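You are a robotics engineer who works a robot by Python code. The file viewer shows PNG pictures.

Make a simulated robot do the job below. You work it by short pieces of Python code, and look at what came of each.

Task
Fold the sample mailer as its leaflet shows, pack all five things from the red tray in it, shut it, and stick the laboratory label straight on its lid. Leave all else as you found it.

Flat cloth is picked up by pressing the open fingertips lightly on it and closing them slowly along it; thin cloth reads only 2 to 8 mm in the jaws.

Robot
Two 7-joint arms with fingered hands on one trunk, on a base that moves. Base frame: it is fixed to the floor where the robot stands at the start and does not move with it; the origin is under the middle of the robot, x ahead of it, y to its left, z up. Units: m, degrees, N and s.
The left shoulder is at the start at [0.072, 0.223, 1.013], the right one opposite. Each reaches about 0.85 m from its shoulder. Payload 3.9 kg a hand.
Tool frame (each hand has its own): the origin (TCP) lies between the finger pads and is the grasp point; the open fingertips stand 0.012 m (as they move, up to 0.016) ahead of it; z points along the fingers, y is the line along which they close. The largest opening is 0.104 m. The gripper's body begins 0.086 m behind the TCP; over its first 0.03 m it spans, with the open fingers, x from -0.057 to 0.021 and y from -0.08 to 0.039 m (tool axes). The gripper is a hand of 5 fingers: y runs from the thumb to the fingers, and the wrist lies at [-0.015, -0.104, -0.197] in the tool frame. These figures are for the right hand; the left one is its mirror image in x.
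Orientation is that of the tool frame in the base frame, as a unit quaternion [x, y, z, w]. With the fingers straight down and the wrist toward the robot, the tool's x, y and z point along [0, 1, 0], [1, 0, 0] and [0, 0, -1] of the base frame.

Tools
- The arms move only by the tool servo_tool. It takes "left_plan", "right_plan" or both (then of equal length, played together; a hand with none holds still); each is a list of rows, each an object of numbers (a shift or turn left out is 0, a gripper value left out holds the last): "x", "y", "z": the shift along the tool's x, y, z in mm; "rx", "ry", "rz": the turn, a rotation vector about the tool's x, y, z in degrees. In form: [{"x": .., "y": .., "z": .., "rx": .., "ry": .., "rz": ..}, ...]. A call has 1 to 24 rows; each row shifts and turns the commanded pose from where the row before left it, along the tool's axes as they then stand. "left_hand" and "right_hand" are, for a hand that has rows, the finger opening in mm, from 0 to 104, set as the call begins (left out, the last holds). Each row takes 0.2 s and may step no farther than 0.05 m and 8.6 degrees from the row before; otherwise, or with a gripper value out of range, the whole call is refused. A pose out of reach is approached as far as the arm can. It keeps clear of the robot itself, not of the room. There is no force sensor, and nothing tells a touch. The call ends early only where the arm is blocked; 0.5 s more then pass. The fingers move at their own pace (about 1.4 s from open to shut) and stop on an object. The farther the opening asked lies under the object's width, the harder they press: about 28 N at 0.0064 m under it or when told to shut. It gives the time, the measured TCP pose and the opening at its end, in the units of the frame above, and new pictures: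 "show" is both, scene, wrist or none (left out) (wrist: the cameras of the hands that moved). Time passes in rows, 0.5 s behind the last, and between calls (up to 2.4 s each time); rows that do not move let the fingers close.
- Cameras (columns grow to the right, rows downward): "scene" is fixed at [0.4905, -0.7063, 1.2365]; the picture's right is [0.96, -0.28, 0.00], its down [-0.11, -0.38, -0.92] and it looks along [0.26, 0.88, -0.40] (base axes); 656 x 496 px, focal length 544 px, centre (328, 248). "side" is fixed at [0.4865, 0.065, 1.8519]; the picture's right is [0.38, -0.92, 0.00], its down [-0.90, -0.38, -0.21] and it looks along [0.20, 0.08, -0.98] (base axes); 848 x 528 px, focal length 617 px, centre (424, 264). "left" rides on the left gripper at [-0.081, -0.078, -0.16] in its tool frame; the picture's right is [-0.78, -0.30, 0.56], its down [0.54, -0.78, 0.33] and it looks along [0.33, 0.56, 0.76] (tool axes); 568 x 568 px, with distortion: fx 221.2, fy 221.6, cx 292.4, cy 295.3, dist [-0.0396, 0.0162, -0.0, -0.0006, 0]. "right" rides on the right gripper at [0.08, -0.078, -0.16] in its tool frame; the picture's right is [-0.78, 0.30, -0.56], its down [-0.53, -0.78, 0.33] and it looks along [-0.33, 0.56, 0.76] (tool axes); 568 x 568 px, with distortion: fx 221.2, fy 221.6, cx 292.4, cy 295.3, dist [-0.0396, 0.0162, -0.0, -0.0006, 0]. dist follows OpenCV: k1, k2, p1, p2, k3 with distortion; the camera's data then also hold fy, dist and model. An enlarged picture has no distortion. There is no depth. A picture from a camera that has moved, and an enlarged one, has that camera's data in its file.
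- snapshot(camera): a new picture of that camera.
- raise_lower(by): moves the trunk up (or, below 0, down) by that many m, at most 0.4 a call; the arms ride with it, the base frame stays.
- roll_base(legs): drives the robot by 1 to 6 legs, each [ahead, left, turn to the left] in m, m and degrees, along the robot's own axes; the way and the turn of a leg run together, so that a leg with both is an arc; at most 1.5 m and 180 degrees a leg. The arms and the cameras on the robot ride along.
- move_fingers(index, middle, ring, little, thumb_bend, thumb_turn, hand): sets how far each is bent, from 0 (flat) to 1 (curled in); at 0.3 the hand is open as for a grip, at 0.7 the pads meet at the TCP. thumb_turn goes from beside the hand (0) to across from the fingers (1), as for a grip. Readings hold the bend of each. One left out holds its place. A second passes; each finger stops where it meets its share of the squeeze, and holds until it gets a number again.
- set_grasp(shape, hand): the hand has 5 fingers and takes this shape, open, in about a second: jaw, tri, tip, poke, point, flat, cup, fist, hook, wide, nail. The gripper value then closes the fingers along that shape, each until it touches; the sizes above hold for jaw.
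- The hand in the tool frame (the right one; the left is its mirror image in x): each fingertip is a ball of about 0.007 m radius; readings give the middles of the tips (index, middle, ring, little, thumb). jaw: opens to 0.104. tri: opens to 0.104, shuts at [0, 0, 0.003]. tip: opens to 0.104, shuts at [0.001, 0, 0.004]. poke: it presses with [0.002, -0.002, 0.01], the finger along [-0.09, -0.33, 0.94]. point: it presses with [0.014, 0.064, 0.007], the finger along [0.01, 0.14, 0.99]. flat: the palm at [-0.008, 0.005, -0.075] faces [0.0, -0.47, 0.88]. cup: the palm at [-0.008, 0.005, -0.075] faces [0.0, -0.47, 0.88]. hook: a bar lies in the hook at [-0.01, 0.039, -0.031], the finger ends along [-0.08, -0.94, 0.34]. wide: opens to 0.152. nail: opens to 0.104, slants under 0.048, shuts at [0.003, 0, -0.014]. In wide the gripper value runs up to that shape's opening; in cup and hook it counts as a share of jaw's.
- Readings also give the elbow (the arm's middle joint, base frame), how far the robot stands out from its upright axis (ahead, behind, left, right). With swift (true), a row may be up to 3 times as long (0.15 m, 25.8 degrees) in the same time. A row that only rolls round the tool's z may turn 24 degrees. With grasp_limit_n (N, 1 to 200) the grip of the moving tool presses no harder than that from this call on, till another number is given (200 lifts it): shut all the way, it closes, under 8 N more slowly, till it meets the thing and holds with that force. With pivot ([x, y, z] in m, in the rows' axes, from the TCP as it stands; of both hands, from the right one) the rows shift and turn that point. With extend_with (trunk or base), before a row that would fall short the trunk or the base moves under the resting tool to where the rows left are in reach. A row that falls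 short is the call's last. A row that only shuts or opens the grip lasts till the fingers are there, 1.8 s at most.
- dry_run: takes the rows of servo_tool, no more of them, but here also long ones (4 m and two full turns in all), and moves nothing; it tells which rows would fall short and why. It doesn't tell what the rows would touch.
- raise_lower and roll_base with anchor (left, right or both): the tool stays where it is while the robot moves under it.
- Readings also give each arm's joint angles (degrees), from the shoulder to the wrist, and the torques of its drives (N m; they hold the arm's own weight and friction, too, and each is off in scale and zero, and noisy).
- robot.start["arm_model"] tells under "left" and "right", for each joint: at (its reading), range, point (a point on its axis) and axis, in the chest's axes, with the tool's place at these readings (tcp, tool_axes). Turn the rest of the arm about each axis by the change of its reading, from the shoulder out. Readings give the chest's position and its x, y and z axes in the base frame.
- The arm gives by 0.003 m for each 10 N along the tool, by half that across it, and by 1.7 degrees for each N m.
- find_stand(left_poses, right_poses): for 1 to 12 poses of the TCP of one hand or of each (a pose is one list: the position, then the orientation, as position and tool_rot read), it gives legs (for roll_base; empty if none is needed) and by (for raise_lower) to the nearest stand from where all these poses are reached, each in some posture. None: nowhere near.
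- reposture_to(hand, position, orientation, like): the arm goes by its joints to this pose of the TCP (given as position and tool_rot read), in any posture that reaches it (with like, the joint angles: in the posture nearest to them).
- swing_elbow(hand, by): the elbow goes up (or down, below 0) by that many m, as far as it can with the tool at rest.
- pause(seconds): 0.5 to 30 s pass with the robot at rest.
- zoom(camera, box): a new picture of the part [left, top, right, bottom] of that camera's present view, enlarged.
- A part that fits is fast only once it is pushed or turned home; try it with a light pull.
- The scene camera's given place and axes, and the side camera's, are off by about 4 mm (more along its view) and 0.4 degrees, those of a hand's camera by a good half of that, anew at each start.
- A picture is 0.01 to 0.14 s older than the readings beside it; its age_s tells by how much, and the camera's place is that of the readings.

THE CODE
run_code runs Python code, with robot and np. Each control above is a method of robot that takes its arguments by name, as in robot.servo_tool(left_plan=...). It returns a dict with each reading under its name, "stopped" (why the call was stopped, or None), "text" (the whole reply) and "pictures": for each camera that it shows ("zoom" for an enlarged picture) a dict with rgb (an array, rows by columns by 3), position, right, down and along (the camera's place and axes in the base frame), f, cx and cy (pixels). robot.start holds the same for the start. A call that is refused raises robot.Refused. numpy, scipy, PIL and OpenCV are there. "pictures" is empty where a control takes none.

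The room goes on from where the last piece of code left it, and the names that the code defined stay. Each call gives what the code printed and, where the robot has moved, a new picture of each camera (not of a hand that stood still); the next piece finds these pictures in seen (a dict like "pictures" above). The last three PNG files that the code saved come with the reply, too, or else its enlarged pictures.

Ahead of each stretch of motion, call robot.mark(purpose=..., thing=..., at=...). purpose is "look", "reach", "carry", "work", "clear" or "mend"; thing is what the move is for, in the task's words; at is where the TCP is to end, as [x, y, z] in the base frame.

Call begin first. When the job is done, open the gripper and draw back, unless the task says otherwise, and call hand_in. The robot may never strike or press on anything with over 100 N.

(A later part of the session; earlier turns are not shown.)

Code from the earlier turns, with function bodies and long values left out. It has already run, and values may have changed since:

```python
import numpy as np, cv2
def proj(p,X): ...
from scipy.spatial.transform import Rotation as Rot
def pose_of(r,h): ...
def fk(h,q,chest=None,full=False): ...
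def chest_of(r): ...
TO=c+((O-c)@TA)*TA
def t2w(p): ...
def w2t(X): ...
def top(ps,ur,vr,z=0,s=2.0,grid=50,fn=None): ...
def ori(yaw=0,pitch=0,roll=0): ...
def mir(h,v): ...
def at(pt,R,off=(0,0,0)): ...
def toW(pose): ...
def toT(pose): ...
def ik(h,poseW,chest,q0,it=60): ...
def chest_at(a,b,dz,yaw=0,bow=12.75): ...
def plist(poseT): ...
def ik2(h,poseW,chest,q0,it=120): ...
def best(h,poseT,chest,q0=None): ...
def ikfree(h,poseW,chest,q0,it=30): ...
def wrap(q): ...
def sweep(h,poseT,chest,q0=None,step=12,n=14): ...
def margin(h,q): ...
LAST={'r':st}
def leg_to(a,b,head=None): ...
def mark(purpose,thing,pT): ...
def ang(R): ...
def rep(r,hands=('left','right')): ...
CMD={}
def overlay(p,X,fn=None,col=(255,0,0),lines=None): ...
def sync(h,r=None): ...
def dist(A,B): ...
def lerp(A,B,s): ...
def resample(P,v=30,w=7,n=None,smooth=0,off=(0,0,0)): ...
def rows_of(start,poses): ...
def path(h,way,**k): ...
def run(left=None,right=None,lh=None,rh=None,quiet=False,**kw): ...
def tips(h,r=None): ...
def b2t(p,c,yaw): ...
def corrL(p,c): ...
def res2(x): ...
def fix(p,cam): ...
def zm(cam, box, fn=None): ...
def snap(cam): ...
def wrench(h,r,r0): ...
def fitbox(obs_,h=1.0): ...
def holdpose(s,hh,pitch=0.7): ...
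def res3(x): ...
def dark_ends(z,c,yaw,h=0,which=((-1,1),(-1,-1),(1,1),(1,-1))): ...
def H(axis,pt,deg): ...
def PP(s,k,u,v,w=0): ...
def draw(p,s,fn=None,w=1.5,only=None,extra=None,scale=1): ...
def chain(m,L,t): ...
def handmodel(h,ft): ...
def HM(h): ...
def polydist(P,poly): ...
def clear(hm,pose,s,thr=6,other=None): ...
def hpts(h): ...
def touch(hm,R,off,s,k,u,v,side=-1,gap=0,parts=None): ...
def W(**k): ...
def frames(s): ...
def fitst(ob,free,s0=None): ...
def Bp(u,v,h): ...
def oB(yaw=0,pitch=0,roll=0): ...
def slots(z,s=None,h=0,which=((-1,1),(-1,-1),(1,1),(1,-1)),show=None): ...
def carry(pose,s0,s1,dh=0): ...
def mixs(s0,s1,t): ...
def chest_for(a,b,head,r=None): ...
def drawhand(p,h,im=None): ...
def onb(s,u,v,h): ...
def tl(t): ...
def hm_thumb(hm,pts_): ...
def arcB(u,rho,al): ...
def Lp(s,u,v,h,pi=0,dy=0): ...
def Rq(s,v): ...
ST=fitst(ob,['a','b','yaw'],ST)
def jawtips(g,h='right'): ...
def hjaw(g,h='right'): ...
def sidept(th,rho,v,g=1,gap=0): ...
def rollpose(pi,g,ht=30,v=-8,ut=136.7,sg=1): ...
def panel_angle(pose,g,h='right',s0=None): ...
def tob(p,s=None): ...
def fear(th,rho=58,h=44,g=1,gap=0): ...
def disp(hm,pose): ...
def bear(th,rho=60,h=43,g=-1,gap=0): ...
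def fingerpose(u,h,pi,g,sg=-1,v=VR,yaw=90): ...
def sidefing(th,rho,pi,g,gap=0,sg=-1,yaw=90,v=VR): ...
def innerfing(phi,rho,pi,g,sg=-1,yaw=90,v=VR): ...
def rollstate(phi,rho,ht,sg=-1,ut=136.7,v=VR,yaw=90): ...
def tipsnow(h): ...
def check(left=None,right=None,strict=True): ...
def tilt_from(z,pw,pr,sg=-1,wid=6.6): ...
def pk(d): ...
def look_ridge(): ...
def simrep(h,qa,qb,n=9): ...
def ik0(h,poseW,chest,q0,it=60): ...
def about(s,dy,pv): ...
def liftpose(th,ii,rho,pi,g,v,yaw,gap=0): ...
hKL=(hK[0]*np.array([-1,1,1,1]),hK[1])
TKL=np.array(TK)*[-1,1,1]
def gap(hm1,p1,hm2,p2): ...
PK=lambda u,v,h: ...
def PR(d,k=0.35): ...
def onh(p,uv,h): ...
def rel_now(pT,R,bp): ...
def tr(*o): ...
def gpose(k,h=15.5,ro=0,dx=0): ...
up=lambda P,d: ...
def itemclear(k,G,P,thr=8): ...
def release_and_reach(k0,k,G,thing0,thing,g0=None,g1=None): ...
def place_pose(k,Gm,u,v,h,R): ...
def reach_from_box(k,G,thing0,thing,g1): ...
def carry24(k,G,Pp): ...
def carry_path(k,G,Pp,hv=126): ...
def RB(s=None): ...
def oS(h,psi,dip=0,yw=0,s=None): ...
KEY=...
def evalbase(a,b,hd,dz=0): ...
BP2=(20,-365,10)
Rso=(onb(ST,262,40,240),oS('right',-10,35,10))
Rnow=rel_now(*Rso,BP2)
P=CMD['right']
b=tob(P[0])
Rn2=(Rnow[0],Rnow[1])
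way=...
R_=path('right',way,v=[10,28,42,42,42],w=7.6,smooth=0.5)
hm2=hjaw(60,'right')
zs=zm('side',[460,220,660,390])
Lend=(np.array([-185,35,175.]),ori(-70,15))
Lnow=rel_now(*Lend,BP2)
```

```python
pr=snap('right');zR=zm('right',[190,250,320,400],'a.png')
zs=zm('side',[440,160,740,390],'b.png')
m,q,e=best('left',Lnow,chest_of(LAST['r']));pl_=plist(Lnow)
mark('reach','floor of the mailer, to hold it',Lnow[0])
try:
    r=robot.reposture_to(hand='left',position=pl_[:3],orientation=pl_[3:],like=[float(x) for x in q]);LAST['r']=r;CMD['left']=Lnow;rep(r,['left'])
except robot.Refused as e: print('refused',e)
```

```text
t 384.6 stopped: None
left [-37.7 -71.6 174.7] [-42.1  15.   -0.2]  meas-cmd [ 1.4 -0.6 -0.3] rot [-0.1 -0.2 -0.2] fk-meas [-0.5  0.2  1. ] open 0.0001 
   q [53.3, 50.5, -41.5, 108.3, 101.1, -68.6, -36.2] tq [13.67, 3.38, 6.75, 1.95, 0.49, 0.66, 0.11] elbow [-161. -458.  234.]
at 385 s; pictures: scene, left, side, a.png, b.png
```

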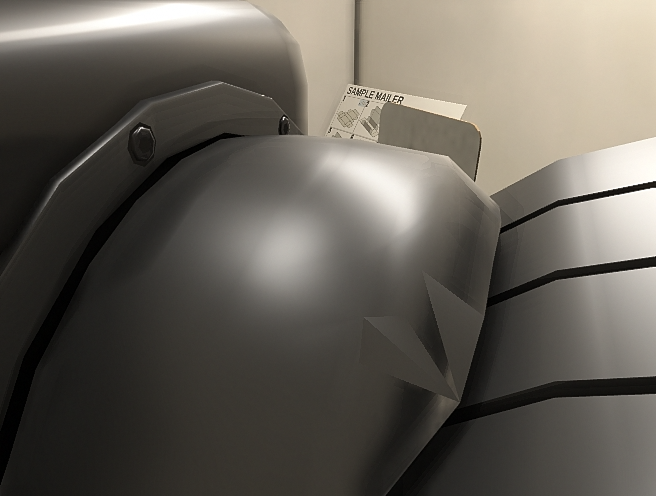

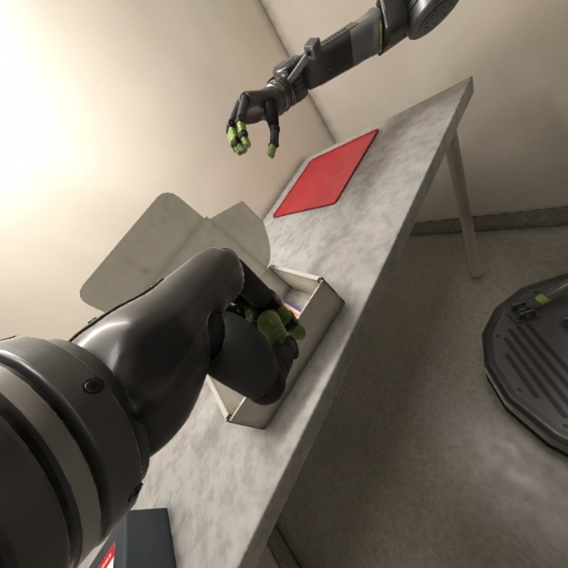

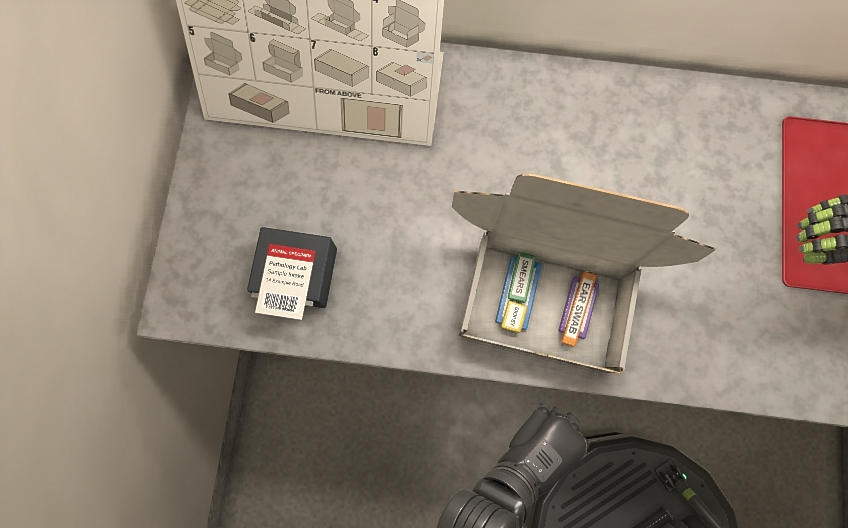

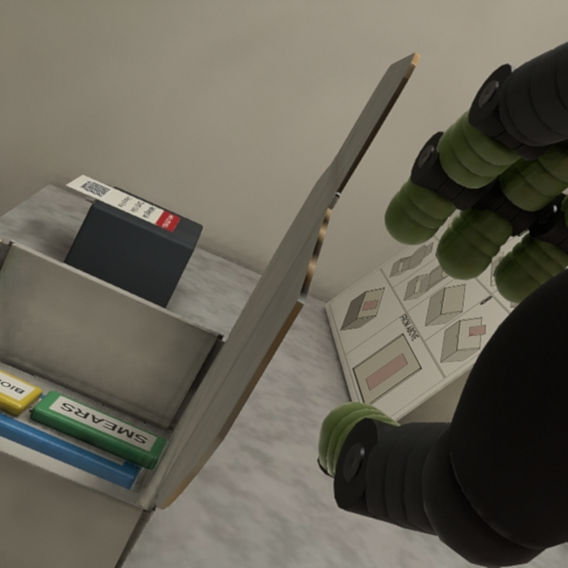

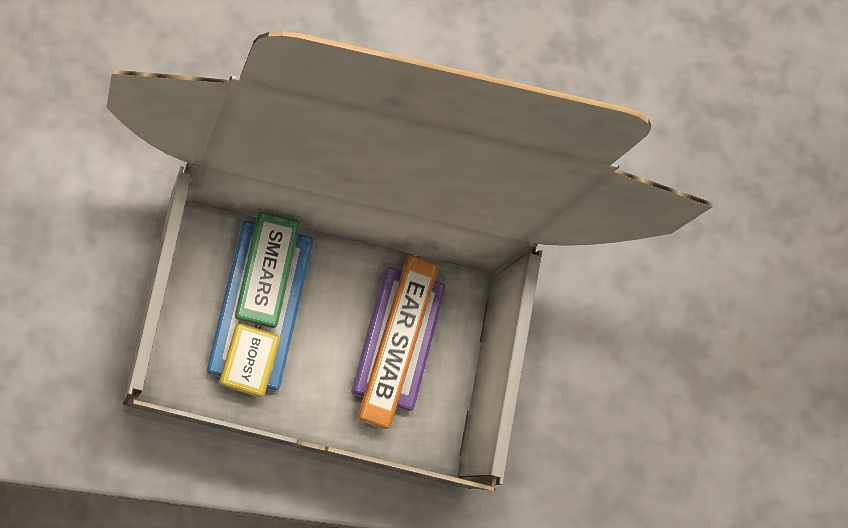

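```python
mark('reach','lid of the mailer',Rso[0])
r=robot.roll_base(legs=[leg_to(*BP2)]);LAST['r']=r;print(r['stopped']);sync('left');sync('right');rep(r)
x,y,hd=r['robot x, y, heading'];print(np.round(w2t([x,y,TO[2]])),hd-15.47)
ob=[(zR,(302,300),'LR',(188.2,289,0)),(zR,(416,56),'T',(103,391.5,0)),(zR,(337,196),'T',(112,322,0)),(zs,(711,205),'LR',(188.2,289,0)),(zs,(112,72),'LL',(-188.2,289,0)),(zs,(107,105),'LL',(-188.2,231.8,1.5)),(zs,(673,233),'LR',(188.2,231.8,1.5)),(zs,(268,32),'T',(-92,396,0)),(zs,(634,110),'T',(92,396,0)),(zs,(128,404),'F',(-125.3,-162,0)),(zs,(494,488),'F',(125.3,-162,0)),(zs,(533,244),'B',(117,162,1.5)),(zs,(191,163),'B',(-117,162,1.5))]
S3=fitst(ob,['a','b','yaw','F','B','L','T','LL','LR'])
pr=snap('right');pl=snap('left');sc=snap('scene')
draw(pr,S3,'a.png',scale=2);draw(sc,S3,'b.png',scale=1.5);
```

```text
None
t 386.9 stopped: None
left [-180.4   34.9  175. ] [-70.   14.9  -0.1]  meas-cmd [0. 0. 0.] rot [0. 0. 0.] fk-meas [ 0.5 -1.8  1.8] open 0.0001 
   q [53.3, 50.5, -41.5, 108.2, 101.1, -68.6, -36.2] tq [12.7, 4.66, 7.2, 1.56, 0.53, 0.67, 0.03] elbow [-473. -248.  233.]
right [226.2 144.2 239.3] [67.1 54.8  8.1]  meas-cmd [0. 0. 0.] rot [0. 0. 0.] fk-meas [ 0.9 -3.2  1.3] open 0.0402 
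   q [11.6, 58.9, 1.7, 99.6, 139.8, -50.4, -63.4] tq [10.96, 12.18, 4.55, 3.27, 0.92, 0.44, -0.06] elbow [ 507. -211.  201.]
[  23. -369.    0.] 9.929999999999998
{'a': -41.0, 'b': 142.2, 'yaw': -6.6, 'F': 80.1, 'B': 89.5, 'L': -2.3, 'T': -2.9, 'LL': -1.0, 'LR': -3.4} res mm [ 2.2  4.6  0.3  0.8  0.7  0.5  2.6 15.9  4.1  3.   1.9  6.9  5.7]
at 387 s; pictures: scene, right, left, side, a.png, b.png
```

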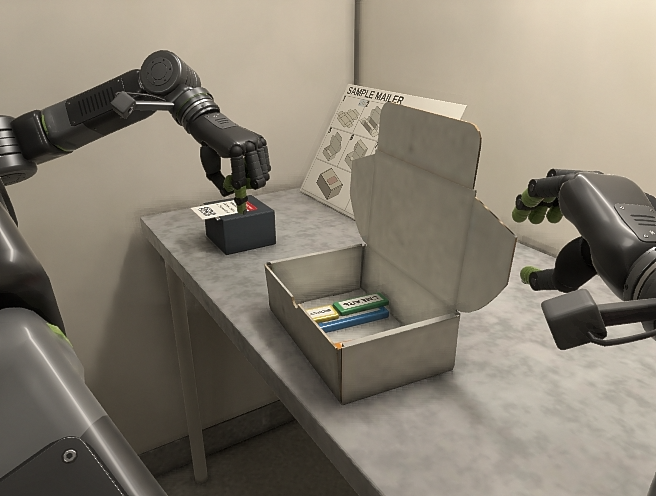

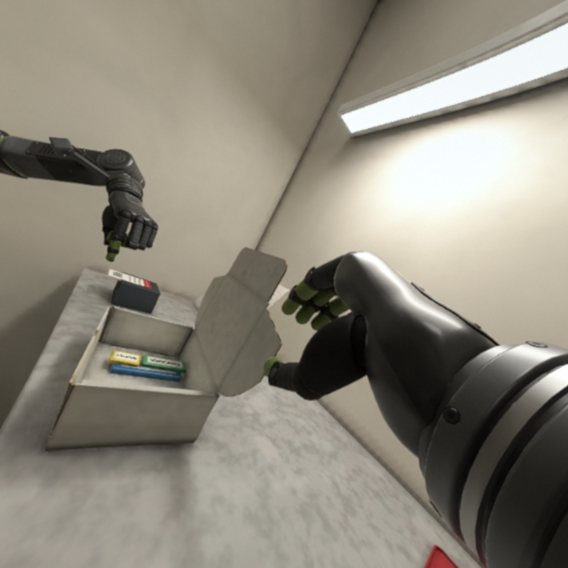

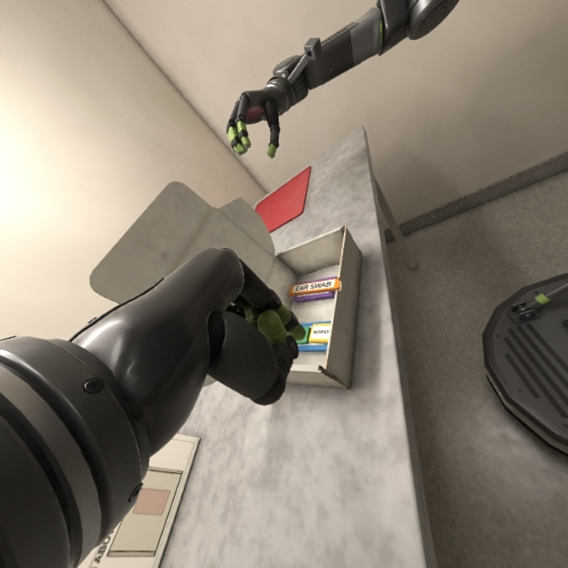

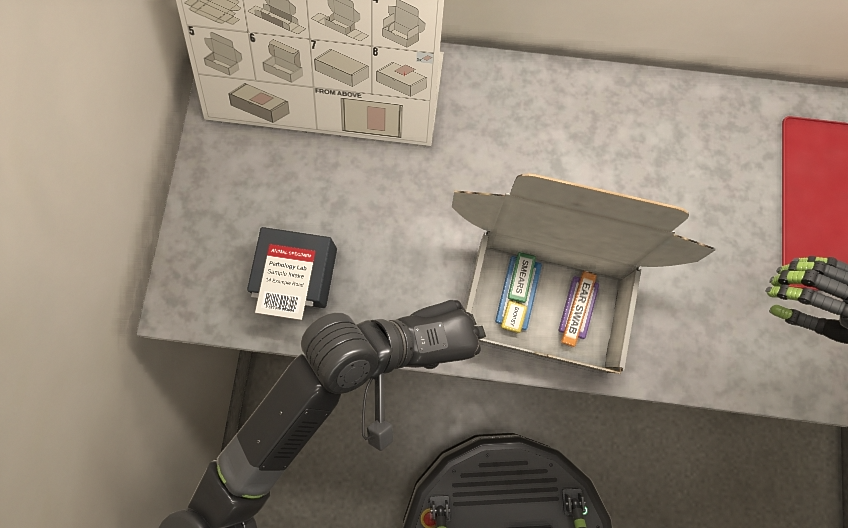

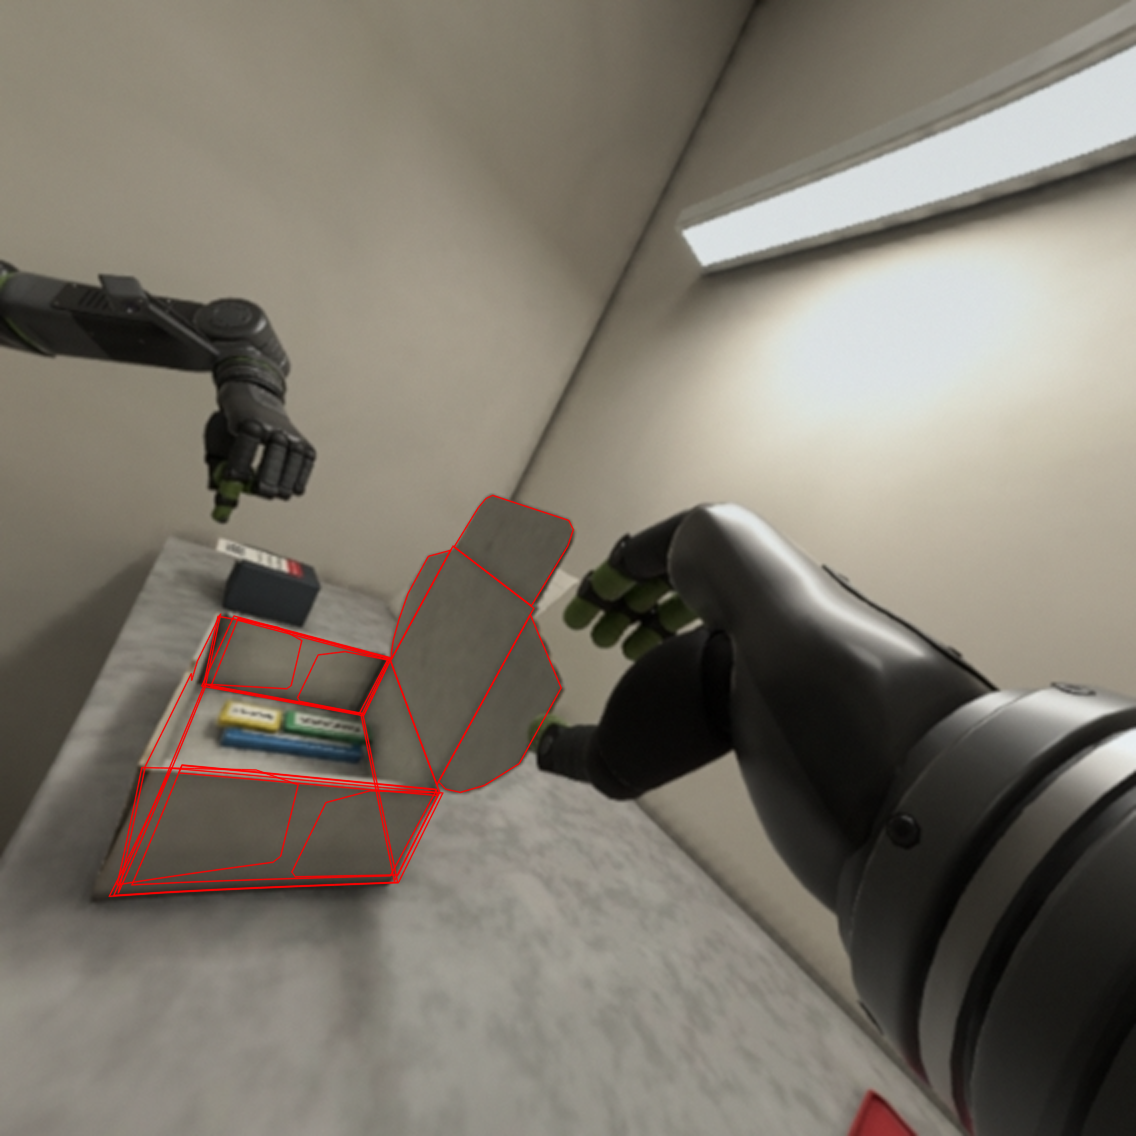

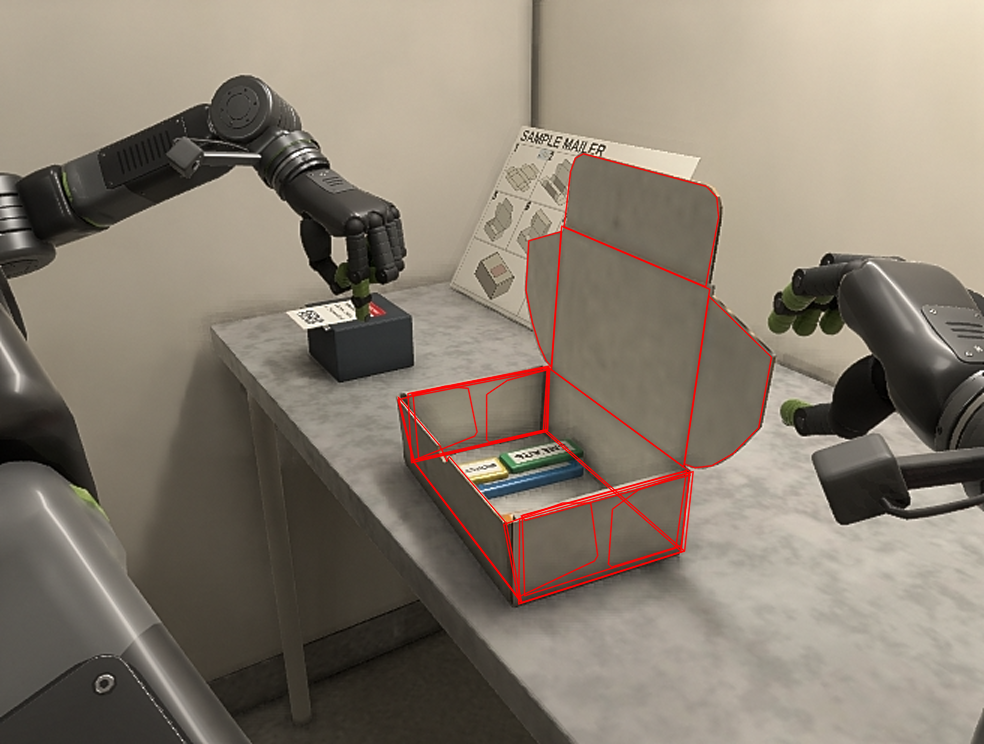

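```python
z1=zm('right',[35,290,235,490],'a.png');z2=zm('right',[170,235,340,405],'b.png');z3=zm('left',[250,215,430,395],'c.png')
```

```text
at 387 s; pictures: a.png, b.png, c.png
```

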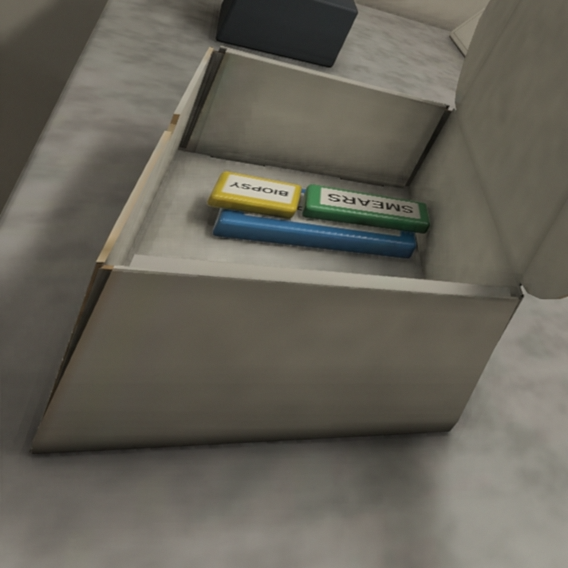

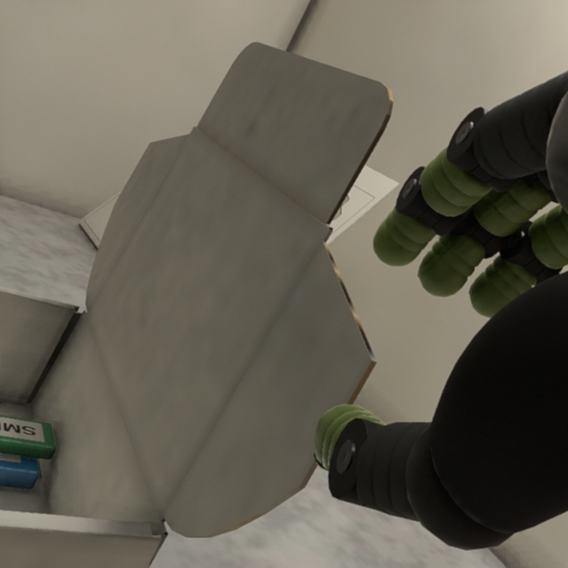

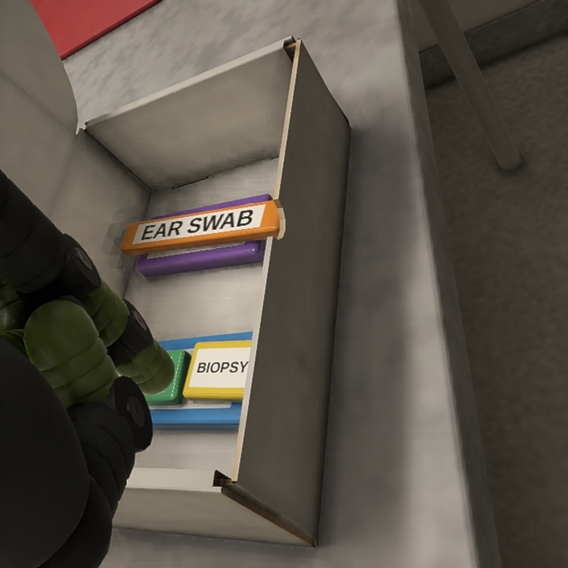

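```python
ob=[(z1,(31,450),'SR',(128.5,-82.6,-1.5)),(z1,(451,431),'SR',(128.5,82.6,-1.5)),(z1,(112,267),'SR',(209.4,-82.6,-1.5)),(z1,(521,297),'SR',(209.4,82.6,-1.5)),(z1,(100,263),'F',(125.3,-162,0)),(z1,(213,48),'F',(-125.3,-162,0)),
(z3,(299,41),'F',(125.3,-162,0)),(z3,(235,481),'F',(-125.3,-162,0)),(z3,(315,545),'SL',(-128.5,-82.6,-1.5)),(z3,(350,127),'F',(125.3,-81,-1.5)),
(z2,(373,361),'LR',(188.2,289,0)),(z2,(151,143),'LL',(-188.2,289,1)),(z2,(330,228),'L',(117,320.6,0)),(z2,(193,127),'L',(-117,320.6,0)),(z2,(390,92),'T',(106,390,0)),(z2,(247,46),'T',(-106,390,1)),(z2,(166,519),'B',(117,162,1.5)),(z2,(86,312),'B',(-117,162,1.5)),
(zR,(302,300),'LR',(188.2,289,0)),(zR,(416,56),'T',(103,391.5,0))]
S3=fitst(ob,['a','b','yaw','F','B','L','T','LL','LR']);ST.update(S3)
draw(z2,ST,'a.png');
f=frames(ST)
def pp(k,u,v,w=0,s=None): return tob((frames(s or ST)[k]@np.array([u,v,w,1.]))[:3],s or ST)
print(pp('L',0,162),pp('L',0,321),pp('T',0,396))
```

```text
{'a': -42.3, 'b': 135.5, 'yaw': -6.7, 'F': 85.2, 'B': 85.0, 'L': 2.0, 'T': -1.3, 'LL': -0.8, 'LR': -3.3} res mm [1.  1.5 2.9 3.  1.5 0.9 1.3 0.3 1.4 2.8 0.7 1.4 2.1 1.3 4.3 2.5 3.1 3.8
 2.3 4.1]
[9.03233442e-16 8.81145830e+01 7.91869426e+01] [-2.19489673e-16  9.64094316e+01  2.37970429e+02] [-1.69717804e-15  1.02054747e+02  3.12757663e+02]
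at 387 s; pictures: a.png
```

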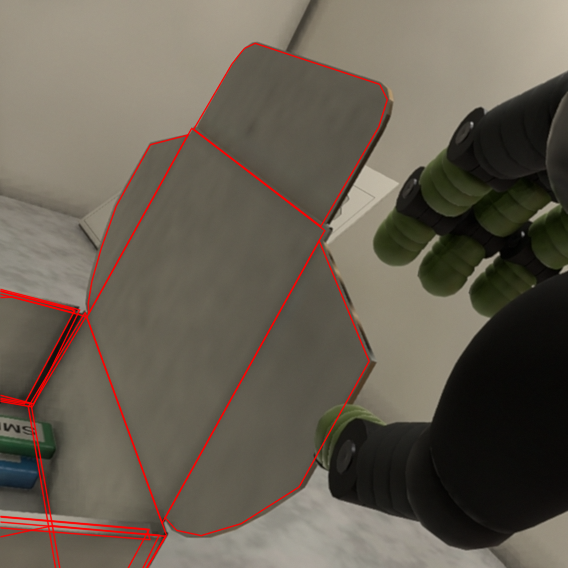

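```python
def jtips(g,h='right'):
    t=np.array([[6,g/2+7,4],[-11,g/2+7,4],[-27.5,g/2+8,0],[-42.5,g/2+8,-13],[0,-g/2-7.5,3]],float)
    if h=='left': t[:,0]*=-1
    return t
def hj(g,h='right'): return handmodel(h,jtips(g,h))
ITEMS=[(-74,-20,-49,72,16),(-64,-30,-56,79,29),(36,80,-36,62,16),(41,76,-56,74,28)]
def iclear(hm,P,s=None):
    S,N=hm;C=np.array([tob(p,s or ST) for p in P[0]+S[:,:3]@P[1].T]);o=[]
    for u0,u1,v0,v1,h1 in ITEMS:
        d=np.linalg.norm(np.c_[np.maximum(np.maximum(u0-C[:,0],C[:,0]-u1),0),np.maximum(np.maximum(v0-C[:,1],C[:,1]-v1),0),np.maximum(C[:,2]-h1,0)],axis=1)-S[:,3];o.append((round(d.min()),str(N[d.argmin()])))
    return min(o)
GT=46;TT=jtips(GT);hT=hj(GT);UT=88
def wrench_pose(T,sT=146,lam=None,s=None):
    s1=dict(s or ST);s1['T']=T
    if lam is not None: s1['L']=lam
    th=pp('L',UT,162+sT,8.5,s1);D=np.hypot(*(TT[0]-TT[4])[:2])
    ds=np.linspace(20,80,601);I=np.array([pp('T',UT,321+d,-8.5,s1) for d in ds[::10]]);dd=np.linalg.norm(I-th,axis=1);d=np.interp(D,dd,ds[::10])
    ix=pp('T',UT,321+d,-8.5,s1);e=ix-th;psi=np.degrees(np.arctan2(-e[1],e[2]))-np.degrees(np.arctan2(6,D))
    R=oS('right',psi);return at(onb(ST,*ix),R,TT[0]),psi,d,s1
for T in(-1.3,15,30,45,60,70):
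    P,psi,d,s1=wrench_pose(T);print(T,round(psi),round(d),np.round(tob(P[0])),clear(hT,P,s1,4),best('right',P,chest_of(LAST['r']))[0])
P0,psi0,_,_=wrench_pose(-1.3)
for u in(170,140,115,UT):
    P=(P0[0]+RB()@[u-UT,0,0],oS('right',psi0-17));print(u,clear(hT,P,ST,12))
RH=oB(-75,15);PH=lambda h,u=6,v=-30:at(onb(ST,u,v,h),RH,TKL)
print(clear(hKL,PH(7),ST,15),iclear(hKL,PH(7)),best('left',PH(-9),chest_of(LAST['r'])))
```

```text
-1.3 -26 45 [ 92. 101. 253.] ['L:thT -0', 'T:idxT 0', 'LR:palm -5'] 32
15 -13 47 [ 92.  94. 255.] ['L:thT -0', 'T:idxT 0', 'LR:palm -4'] 31
30 0 50 [ 92.  87. 256.] ['L:thT -0', 'T:idxT -0', 'LR:palm -3'] 32
45 13 53 [ 92.  80. 255.] ['L:thP -2', 'T:idxT 0', 'LR:palm -1'] 29
60 28 57 [ 92.  73. 252.] ['L:thP -4', 'T:idxT 0', 'LR:thP -3'] 21
70 39 60 [ 92.  68. 249.] ['L:thP -6', 'T:idxT 0', 'LR:thP -5'] 17
170 []
140 ['LR:thT 10']
115 ['L:thT 8', 'T:idxT 9', 'LR:thT 8']
88 ['L:thT 8', 'T:idxT 9', 'LR:palm -7']
['base:idxT 0', 'table:idxT 3'] (10, 'idxM') (44, array([ 52.,  21., -59.,  74.,  95., -59., -62.]), array([-342., -163.,  167.]))
at 387 s; pictures: none, as the robot has not moved
```

```python
GT=48;TT=jtips(GT);hT=hj(GT);UT=84;BETA=17
def oW(psi,beta=BETA): return oS('right',psi)@Rot.from_euler('x',beta,degrees=True).as_matrix()
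def wrench_pose(T,sT=146,lam=None,s=None):
    s1=dict(s or ST);s1['T']=T
    if lam is not None: s1['L']=lam
    e0=RB().T@oW(0)@(TT[0]-TT[4]);D=np.hypot(e0[1],e0[2]);p0=np.degrees(np.arctan2(-e0[1],e0[2]))
    th=pp('L',UT,162+sT,8.5,s1)
    ds=np.linspace(20,80,61);I=np.array([pp('T',UT,321+d,-8.5,s1) for d in ds]);dd=np.linalg.norm(I-th,axis=1);d=np.interp(D,dd,ds)
    ix=pp('T',UT,321+d,-8.5,s1);e=ix-th;psi=np.degrees(np.arctan2(-e[1],e[2]))-p0
    return at(onb(ST,*ix),oW(psi),TT[0]),psi,d,s1
print(np.round(RB().T@oW(0),2))
for T in(-1.3,15,30,45,60,70):
    P,psi,d,s1=wrench_pose(T);print(T,round(psi),round(d),np.round(tob(P[0])),np.round(tob(P[0]+P[1]@TT[4])),clear(hT,P,s1,8),best('right',P,chest_of(LAST['r']))[0])
P0,psi0,_,_=wrench_pose(-1.3)
for u in(170,140,115,UT):
    P=(P0[0]+RB()@[u-UT,0,0],oW(psi0-17));print(u,clear(hT,P,ST,12))
```

```text
[[ 0.   -0.29 -0.96]
 [-1.   -0.   -0.  ]
 [ 0.    0.96 -0.29]]
-1.3 -26 44 [ 97. 101. 253.] [103.  87. 225.] ['L:thT 0', 'T:idxT -0', 'LR:thT 1'] 42
15 -13 46 [ 97.  94. 256.] [103.  87. 225.] ['L:thT 0', 'T:idxT -0', 'LR:thT 1'] 42
30 -1 48 [ 97.  88. 256.] [103.  87. 225.] ['L:thT -0', 'T:idxT -0', 'LR:thT 1'] 40
45 13 52 [ 97.  80. 256.] [103.  87. 225.] ['L:thT -0', 'T:idxT 0', 'LR:thT 0'] 39
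60 28 56 [ 97.  73. 253.] [103.  87. 225.] ['L:thT -0', 'T:idxT 0', 'LR:thT 0'] 36
70 38 58 [ 97.  68. 250.] [103.  87. 225.] ['L:thT -0', 'T:idxT -0', 'LR:thP -0'] 34
170 []
140 []
115 ['T:idxT 8', 'LR:thT 9']
84 ['L:thT 8', 'T:idxT 8', 'LR:thT 9']
at 387 s; pictures: none, as the robot has not moved
```

```python
wdH=RH@np.array([15,-104,-197.]);wdH[2]=0;wdH/=np.linalg.norm(wdH)
Lh=(PH(-8.5)[0]+wdH*3,RH)
L_=path('left',[PH(140,-30,-40),PH(60),PH(12),PH(6),Lh],v=[42,30,22,6,5],smooth=0.4)
Pa=lambda u:(P0[0]+RB()@[u-UT,0,0],oW(psi0-17))
R_=path('right',[Pa(185),Pa(135)],n=len(L_),smooth=0.6)
for A,B in zip(L_,R_): print(np.round(tob(A[0])),clear(hKL,A,ST,10,(hT,B)),iclear(hKL,A),np.round(tob(B[0])),clear(hT,B,ST,10))
check(L_,R_)
r0=LAST['r']
mark('reach','floor and tuck flap of the mailer',Pa(135)[0])
r=run(L_,R_,rh=GT)
print(wrench('left',r,r0),np.round([tob(p) for p in tips('right')],1),r['right_fingertips'])
z2=zm('right',[200,230,380,410]);draw(z2,ST,'a.png')
pl=snap('left');X=t2w(onb(ST,112,98,255));uv=proj(pl,X)[0];z3=zm('left',[uv[0]-50,uv[1]-50,uv[0]+50,uv[1]+50]);draw(z3,ST,'b.png');
```

```text
[-97. -92. 165.] [] (134, 'idxT') [259.  46. 241.] []
[-68. -67. 155.] [] (117, 'idxT') [252.  52. 242.] []
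[-39. -44. 145.] [] (106, 'idxT') [245.  58. 243.] []
[-23. -35. 124.] [] (86, 'idxT') [239.  64. 245.] []
[-12. -32.  98.] [] (63, 'idxT') [232.  70. 246.] []
[ -0. -29.  73.] [] (46, 'idxT') [225.  76. 248.] []
[  4. -27.  51.] [] (31, 'idxT') [218.  82. 249.] []
[  4. -27.  30.] [] (18, 'idxM') [212.  89. 250.] []
[  4. -27.  14.] ['base:idxT 4', 'table:idxT 7'] (12, 'idxM') [205.  95. 252.] []
[  4. -27.   8.] ['base:idxT -1', 'table:idxT 2'] (10, 'idxM') [195.  99. 253.] []
[  3. -28.   4.] ['base:idxT -6', 'table:idxT -3'] (6, 'thT') [181. 101. 253.] []
[  2. -28.  -1.] ['base:idxT -6', 'table:idxT -7'] (1, 'thT') [165. 101. 253.] []
[  1. -28.  -6.] ['base:idxT -7', 'SL:wrist 10', 'GL:wrist 8', 'IL:wrist 8', 'table:idxT -7'] (-3, 'thT') [148. 101. 253.] []
t 390.1 stopped: None
left [-42.3 108.9   8.5] [-81.5  16.3   0.2]  meas-cmd [ 1.8  1.3 14. ] rot [ 0.4 -1.2  0.1] fk-meas [-0.1 -2.6  0.6] open 0.0001 
   q [50.3, 21.0, -54.6, 76.1, 92.5, -62.3, -60.5] tq [5.81, 4.15, -1.6, -2.1, -2.66, -0.73, -0.39] elbow [-344. -163.  161.]
right [114.1 215.5 253.7] [83.6 73.  43.3]  meas-cmd [-2.2 -3.1  0.5] rot [-0.   0.   0.2] fk-meas [ 1.9 -2.5  1.1] open 0.0466 
   q [35.9, 37.1, -16.2, 79.5, 137.8, -51.2, -37.1] tq [15.24, 6.73, 3.58, 4.75, 1.02, 0.2, -0.16] elbow [ 402. -112.  148.]
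[  6.3   2.3 -20.1] [[133.5 113.5 278.3]
 [133.4 125.5 266.5]
 [137.1 139.9 256.5]
 [147.4 153.7 250.1]
 [153.2  75.6 230.4]] [[0.0053, 0.0312, 0.0035], [-0.0115, 0.0309, 0.0037], [-0.0289, 0.0322, -0.0007], [-0.0433, 0.0338, -0.012], [0.0001, -0.0327, 0.0026]]
Traceback (most recent call last):
  File "code240", line 14, in <module>
    pl=snap('left');X=t2w(onb(ST,112,98,255));uv=proj(pl,X)[0];z3=zm('left',[uv[0]-50,uv[1]-50,uv[0]+50,uv[1]+50]);draw(z3,ST,'b.png');
                                                                  ~~^^^^^^^^^^^^^^^^^^^^^^^^^^^^^^^^^^^^^^^^^^^^^^
  File "code25", line 4, in zm
    z=robot.zoom(camera=cam, box=[int(b) for b in box])['pictures']['zoom']
      ~~~~~~~~~~^^^^^^^^^^^^^^^^^^^^^^^^^^^^^^^^^^^^^^^
Refused: -48 is not a number from 0 to 568
at 390 s; pictures: scene, right, left, side, a.png
```

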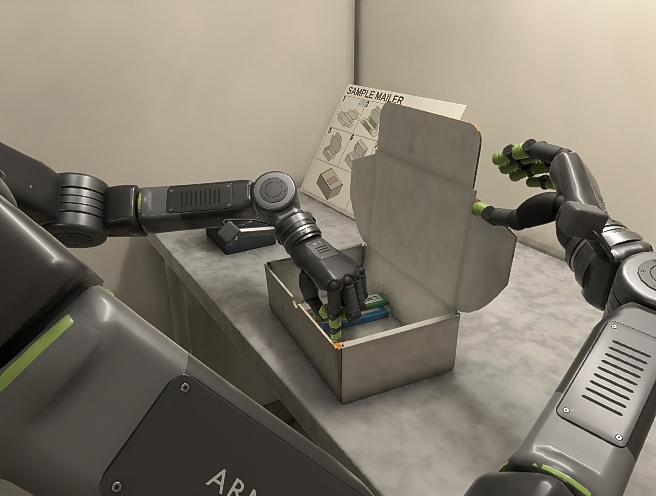

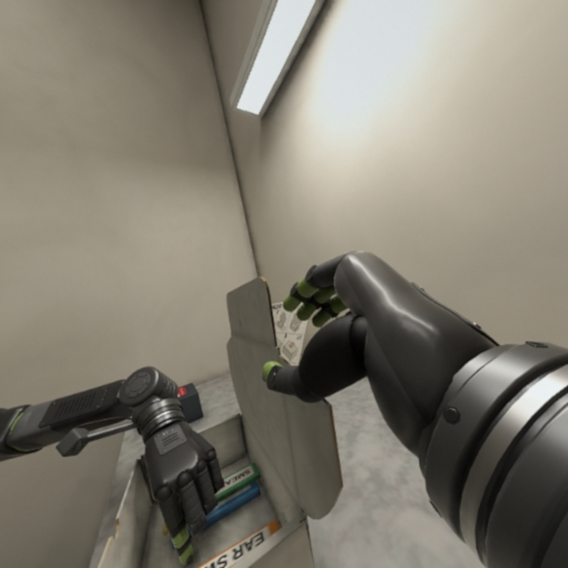

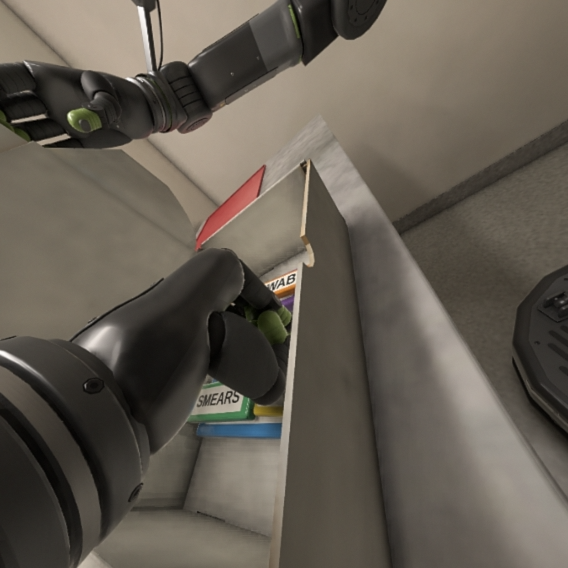

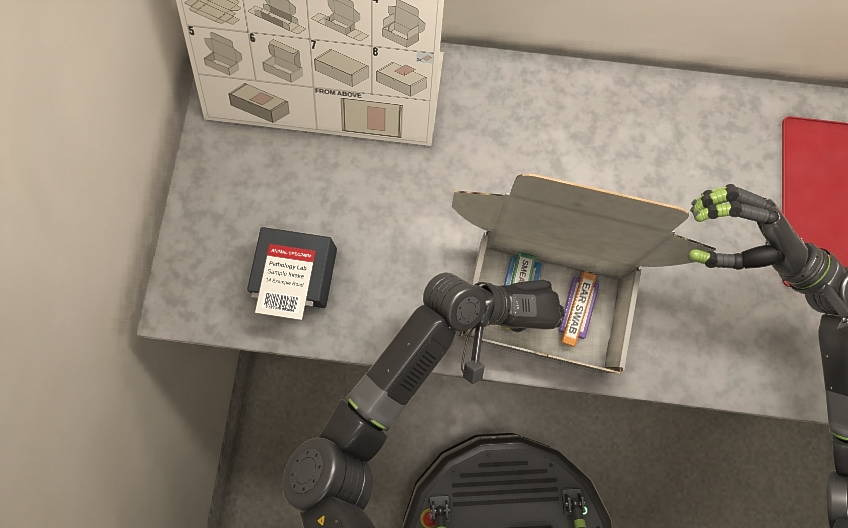

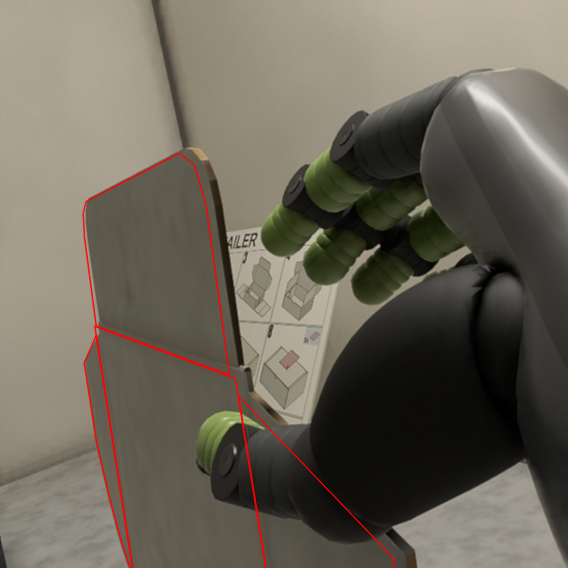

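```python
ob=[(z2,(202,155),'T',(106,390,0)),(z2,(213,183),'T',(112,376,0)),(z2,(240,364),'T',(112,322,0)),(z2,(247,369),'L',(117,320.6,0)),(z2,(411,549),'LR',(188.2,289,0)),(z2,(88,199),'T',(-106,390,1)),(z2,(98,324),'T',(-112,321,1)),(z2,(84,361),'LL',(-188.2,289,1)),
(zs,(711,205),'LR',(188.2,289,0)),(zs,(112,72),'LL',(-188.2,289,0)),(zs,(634,110),'T',(92,396,0))]
S3=fitst(ob,['a','L','T','LL','LR','dh','yaw'])
print(pp('L',100,321,0,S3),tob((frames(S3)['L']@np.array([100,321,0,1.]))[:3]),tob((frames(S3)['T']@np.array([90,370,0,1.]))[:3]),pp('T',90,370))
def zat(cam,pT,r=50,fn=None):
    p=snap(cam);uv=proj(p,t2w(pT))[0];H_,W_=p['rgb'].shape[:2]
    x=min(max(uv[0],r),W_-r);y=min(max(uv[1],r),H_-r);return zm(cam,[x-r,y-r,x+r,y+r],fn)
```

```text
{'a': -40.3, 'L': 1.6, 'T': -1.1, 'LL': 0.7, 'LR': -3.4, 'dh': 2.2, 'yaw': -6.7} res mm [0.8 4.3 0.6 0.7 1.4 6.1 1.7 1.  2.5 2.2 1.5]
[100.          97.7879473  237.89241203] [101.99259245  97.98999688 240.09963686] [ 91.99367342 101.91577578 288.94234234] [ 90.         100.09770428 286.83142189]
at 390 s; pictures: none, as the robot has not moved
```

```python
ST0=dict(ST);ST.update(S3)
def pp(k,u,v,w=0,s=None):
    s=s or ST;return tob((frames(s)[k]@np.array([u,v,w,1.]))[:3],s)
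P0,psi0,_,_=wrench_pose(ST['T']);dv=RB()@[0,1.5,0]
Pa=lambda u:(P0[0]+RB()@[u-UT,0,0]+dv,oW(psi0-17))
way=[Pa(110),Pa(UT)]+[(wrench_pose(T)[0][0]+dv*0.5,wrench_pose(T)[0][1]) for T in(0,15,30,42)]
R_=path('right',way,v=16,w=6,smooth=0.4);print(len(R_));check(right=R_)
mark('work','tuck flap of the mailer',R_[-1][0])
r1=LAST['r'];r=run(right=R_)
print(wrench('right',r,r1),wrench('left',r,r0),np.round([tob(p) for p in tips('right')],1),r['right_fingertips'])
s1=dict(ST);s1['T']=42
z2=zm('right',[170,220,390,440]);draw(z2,s1,'a.png',only=['L','T','LR','LL'])
zc=zm('scene',[330,80,560,290]);draw(zc,s1,'b.png',only=['L','T','LR','LL']);
```

```text
12
t 393.0 stopped: None
right [ 63.7 206.2 255.2] [82.6 72.9 -8.8]  meas-cmd [-2.  -1.5 -0.8] rot [-0.8 -0.  -0.7] fk-meas [ 1.2 -3.3  0.6] open 0.0482 
   q [40.1, 24.1, -9.1, 73.9, 130.4, -69.5, -85.5] tq [20.1, 3.52, 2.55, 5.35, 1.42, 0.6, -0.63] elbow [334. -86. 134.]
[-9.8  6.2  5.9] [  7.5   2.5 -19.7] [[ 81.8  72.  279.6]
 [ 82.5  89.5 282.9]
 [ 86.5 106.3 288. ]
 [ 97.  119.6 295. ]
 [101.   82.  219.9]] [[0.0063, 0.0305, 0.0043], [-0.0115, 0.0309, 0.0037], [-0.0289, 0.0322, -0.0007], [-0.0433, 0.0338, -0.012], [0.0053, -0.033, 0.004]]
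at 394 s; pictures: scene, right, side, a.png, b.png
```

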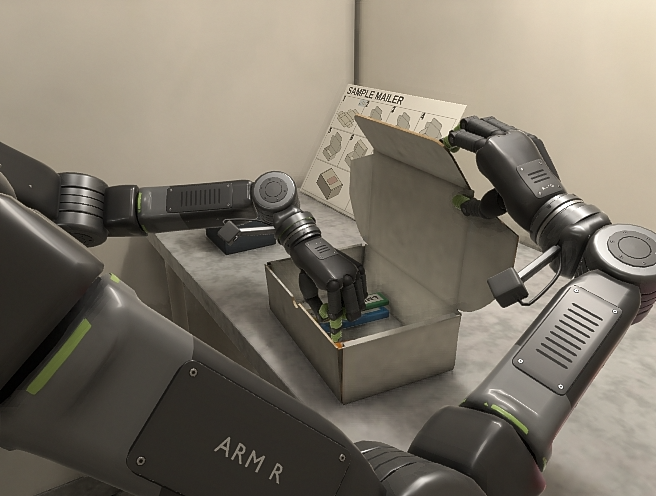

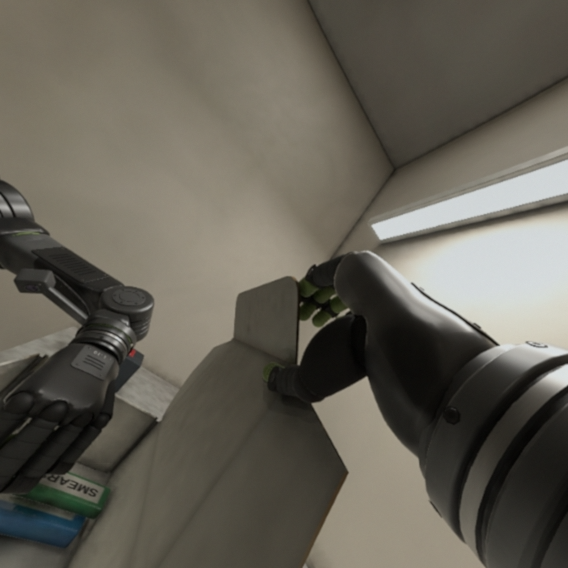

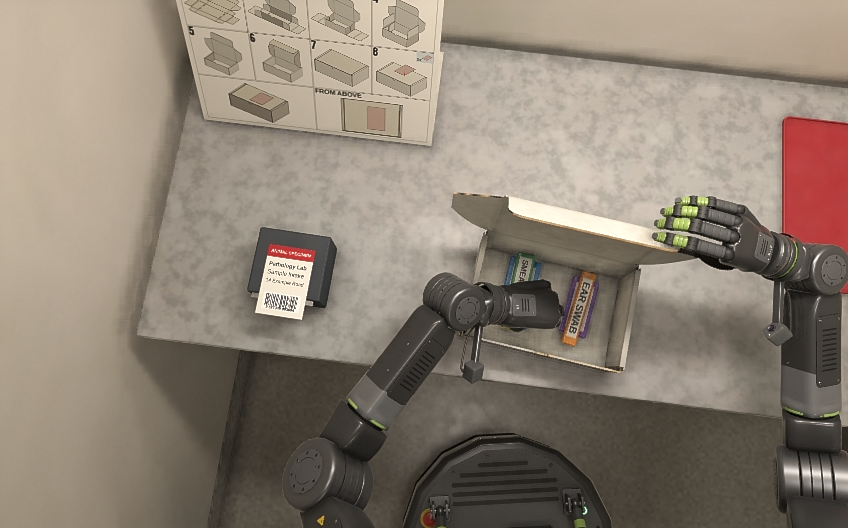

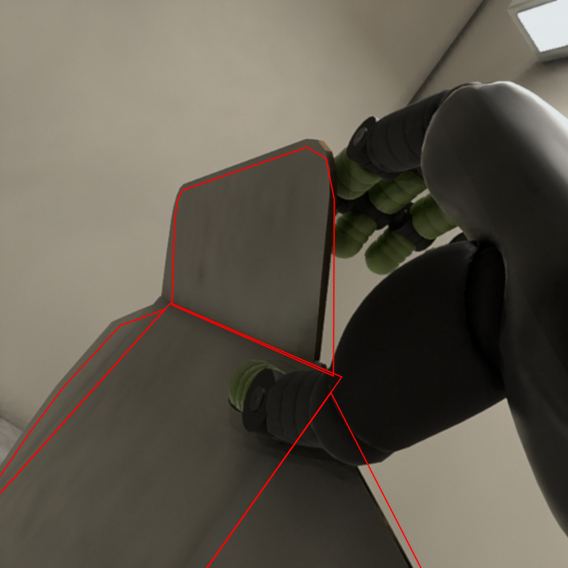

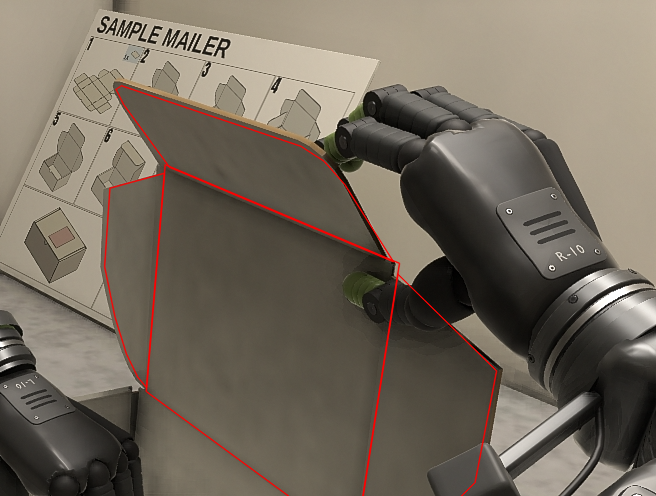

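```python
def idx_pose(T,d,psi,gap=0,dl=0):
    s1=dict(ST);s1['T']=T;s1['L']=ST['L']+dl
    return at(onb(ST,*pp('T',UT,321+d,-8.5-gap,s1)),oW(psi),TT[0]),s1
way=[wrench_pose(T)[0] for T in(56,70)]+[idx_pose(84,57,43,dl=0.7)[0],idx_pose(100,55,48,dl=1)[0]]
for T,d,ps_ in((84,57,43),(100,55,48)): P,s1=idx_pose(T,d,ps_,dl=1);print(np.round(tob(P[0])),clear(hT,P,s1,8))
R_=path('right',way,v=10,w=5.5,smooth=0.4);print(len(R_));check(right=R_)
mark('work','tuck flap of the mailer',R_[-1][0])
r=run(right=R_)
print(wrench('right',r,r1),wrench('left',r,r0),np.round([tob(p) for p in tips('right')],1),r['right_fingertips'])
z2=zm('right',[170,220,390,440]);draw(z2,s1,'a.png',only=['L','T','LR','LL'])
zc=zm('scene',[330,100,560,310]);draw(zc,s1,'b.png',only=['L','T','LR','LL']);
```

```text
[ 97.  64. 236.] ['L:thT 0', 'T:idxT -2', 'LR:thP 0']
[ 97.  65. 222.] ['L:thT -3', 'T:idxT -2', 'LR:thP -3']
8
t 396.3 stopped: None
right [ 61.4 185.2 229.2] [ 82.9  73.7 -48.4]  meas-cmd [-2.  -3.2  4.5] rot [0.4 0.4 0.1] fk-meas [ 1.3 -1.4 -0.1] open 0.0472 
   q [40.1, 22.3, -6.9, 72.3, 125.6, -85.1, -122.3] tq [14.94, 4.13, 0.19, 3.05, -0.06, 0.23, -0.09] elbow [323. -88. 132.]
[-9.2  4.5 -3.6] [  6.4   1.1 -19.4] [[ 81.1  35.8 242.4]
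 [ 82.9  47.5 254.6]
 [ 86.8  57.2 269.3]
 [ 97.2  63.1 283.1]
 [101.7  86.1 207.4]] [[0.0054, 0.032, 0.0051], [-0.0115, 0.0309, 0.0037], [-0.0289, 0.0322, -0.0007], [-0.0433, 0.0338, -0.012], [-0.002, -0.0322, 0.0029]]
at 396 s; pictures: scene, right, side, a.png, b.png
```

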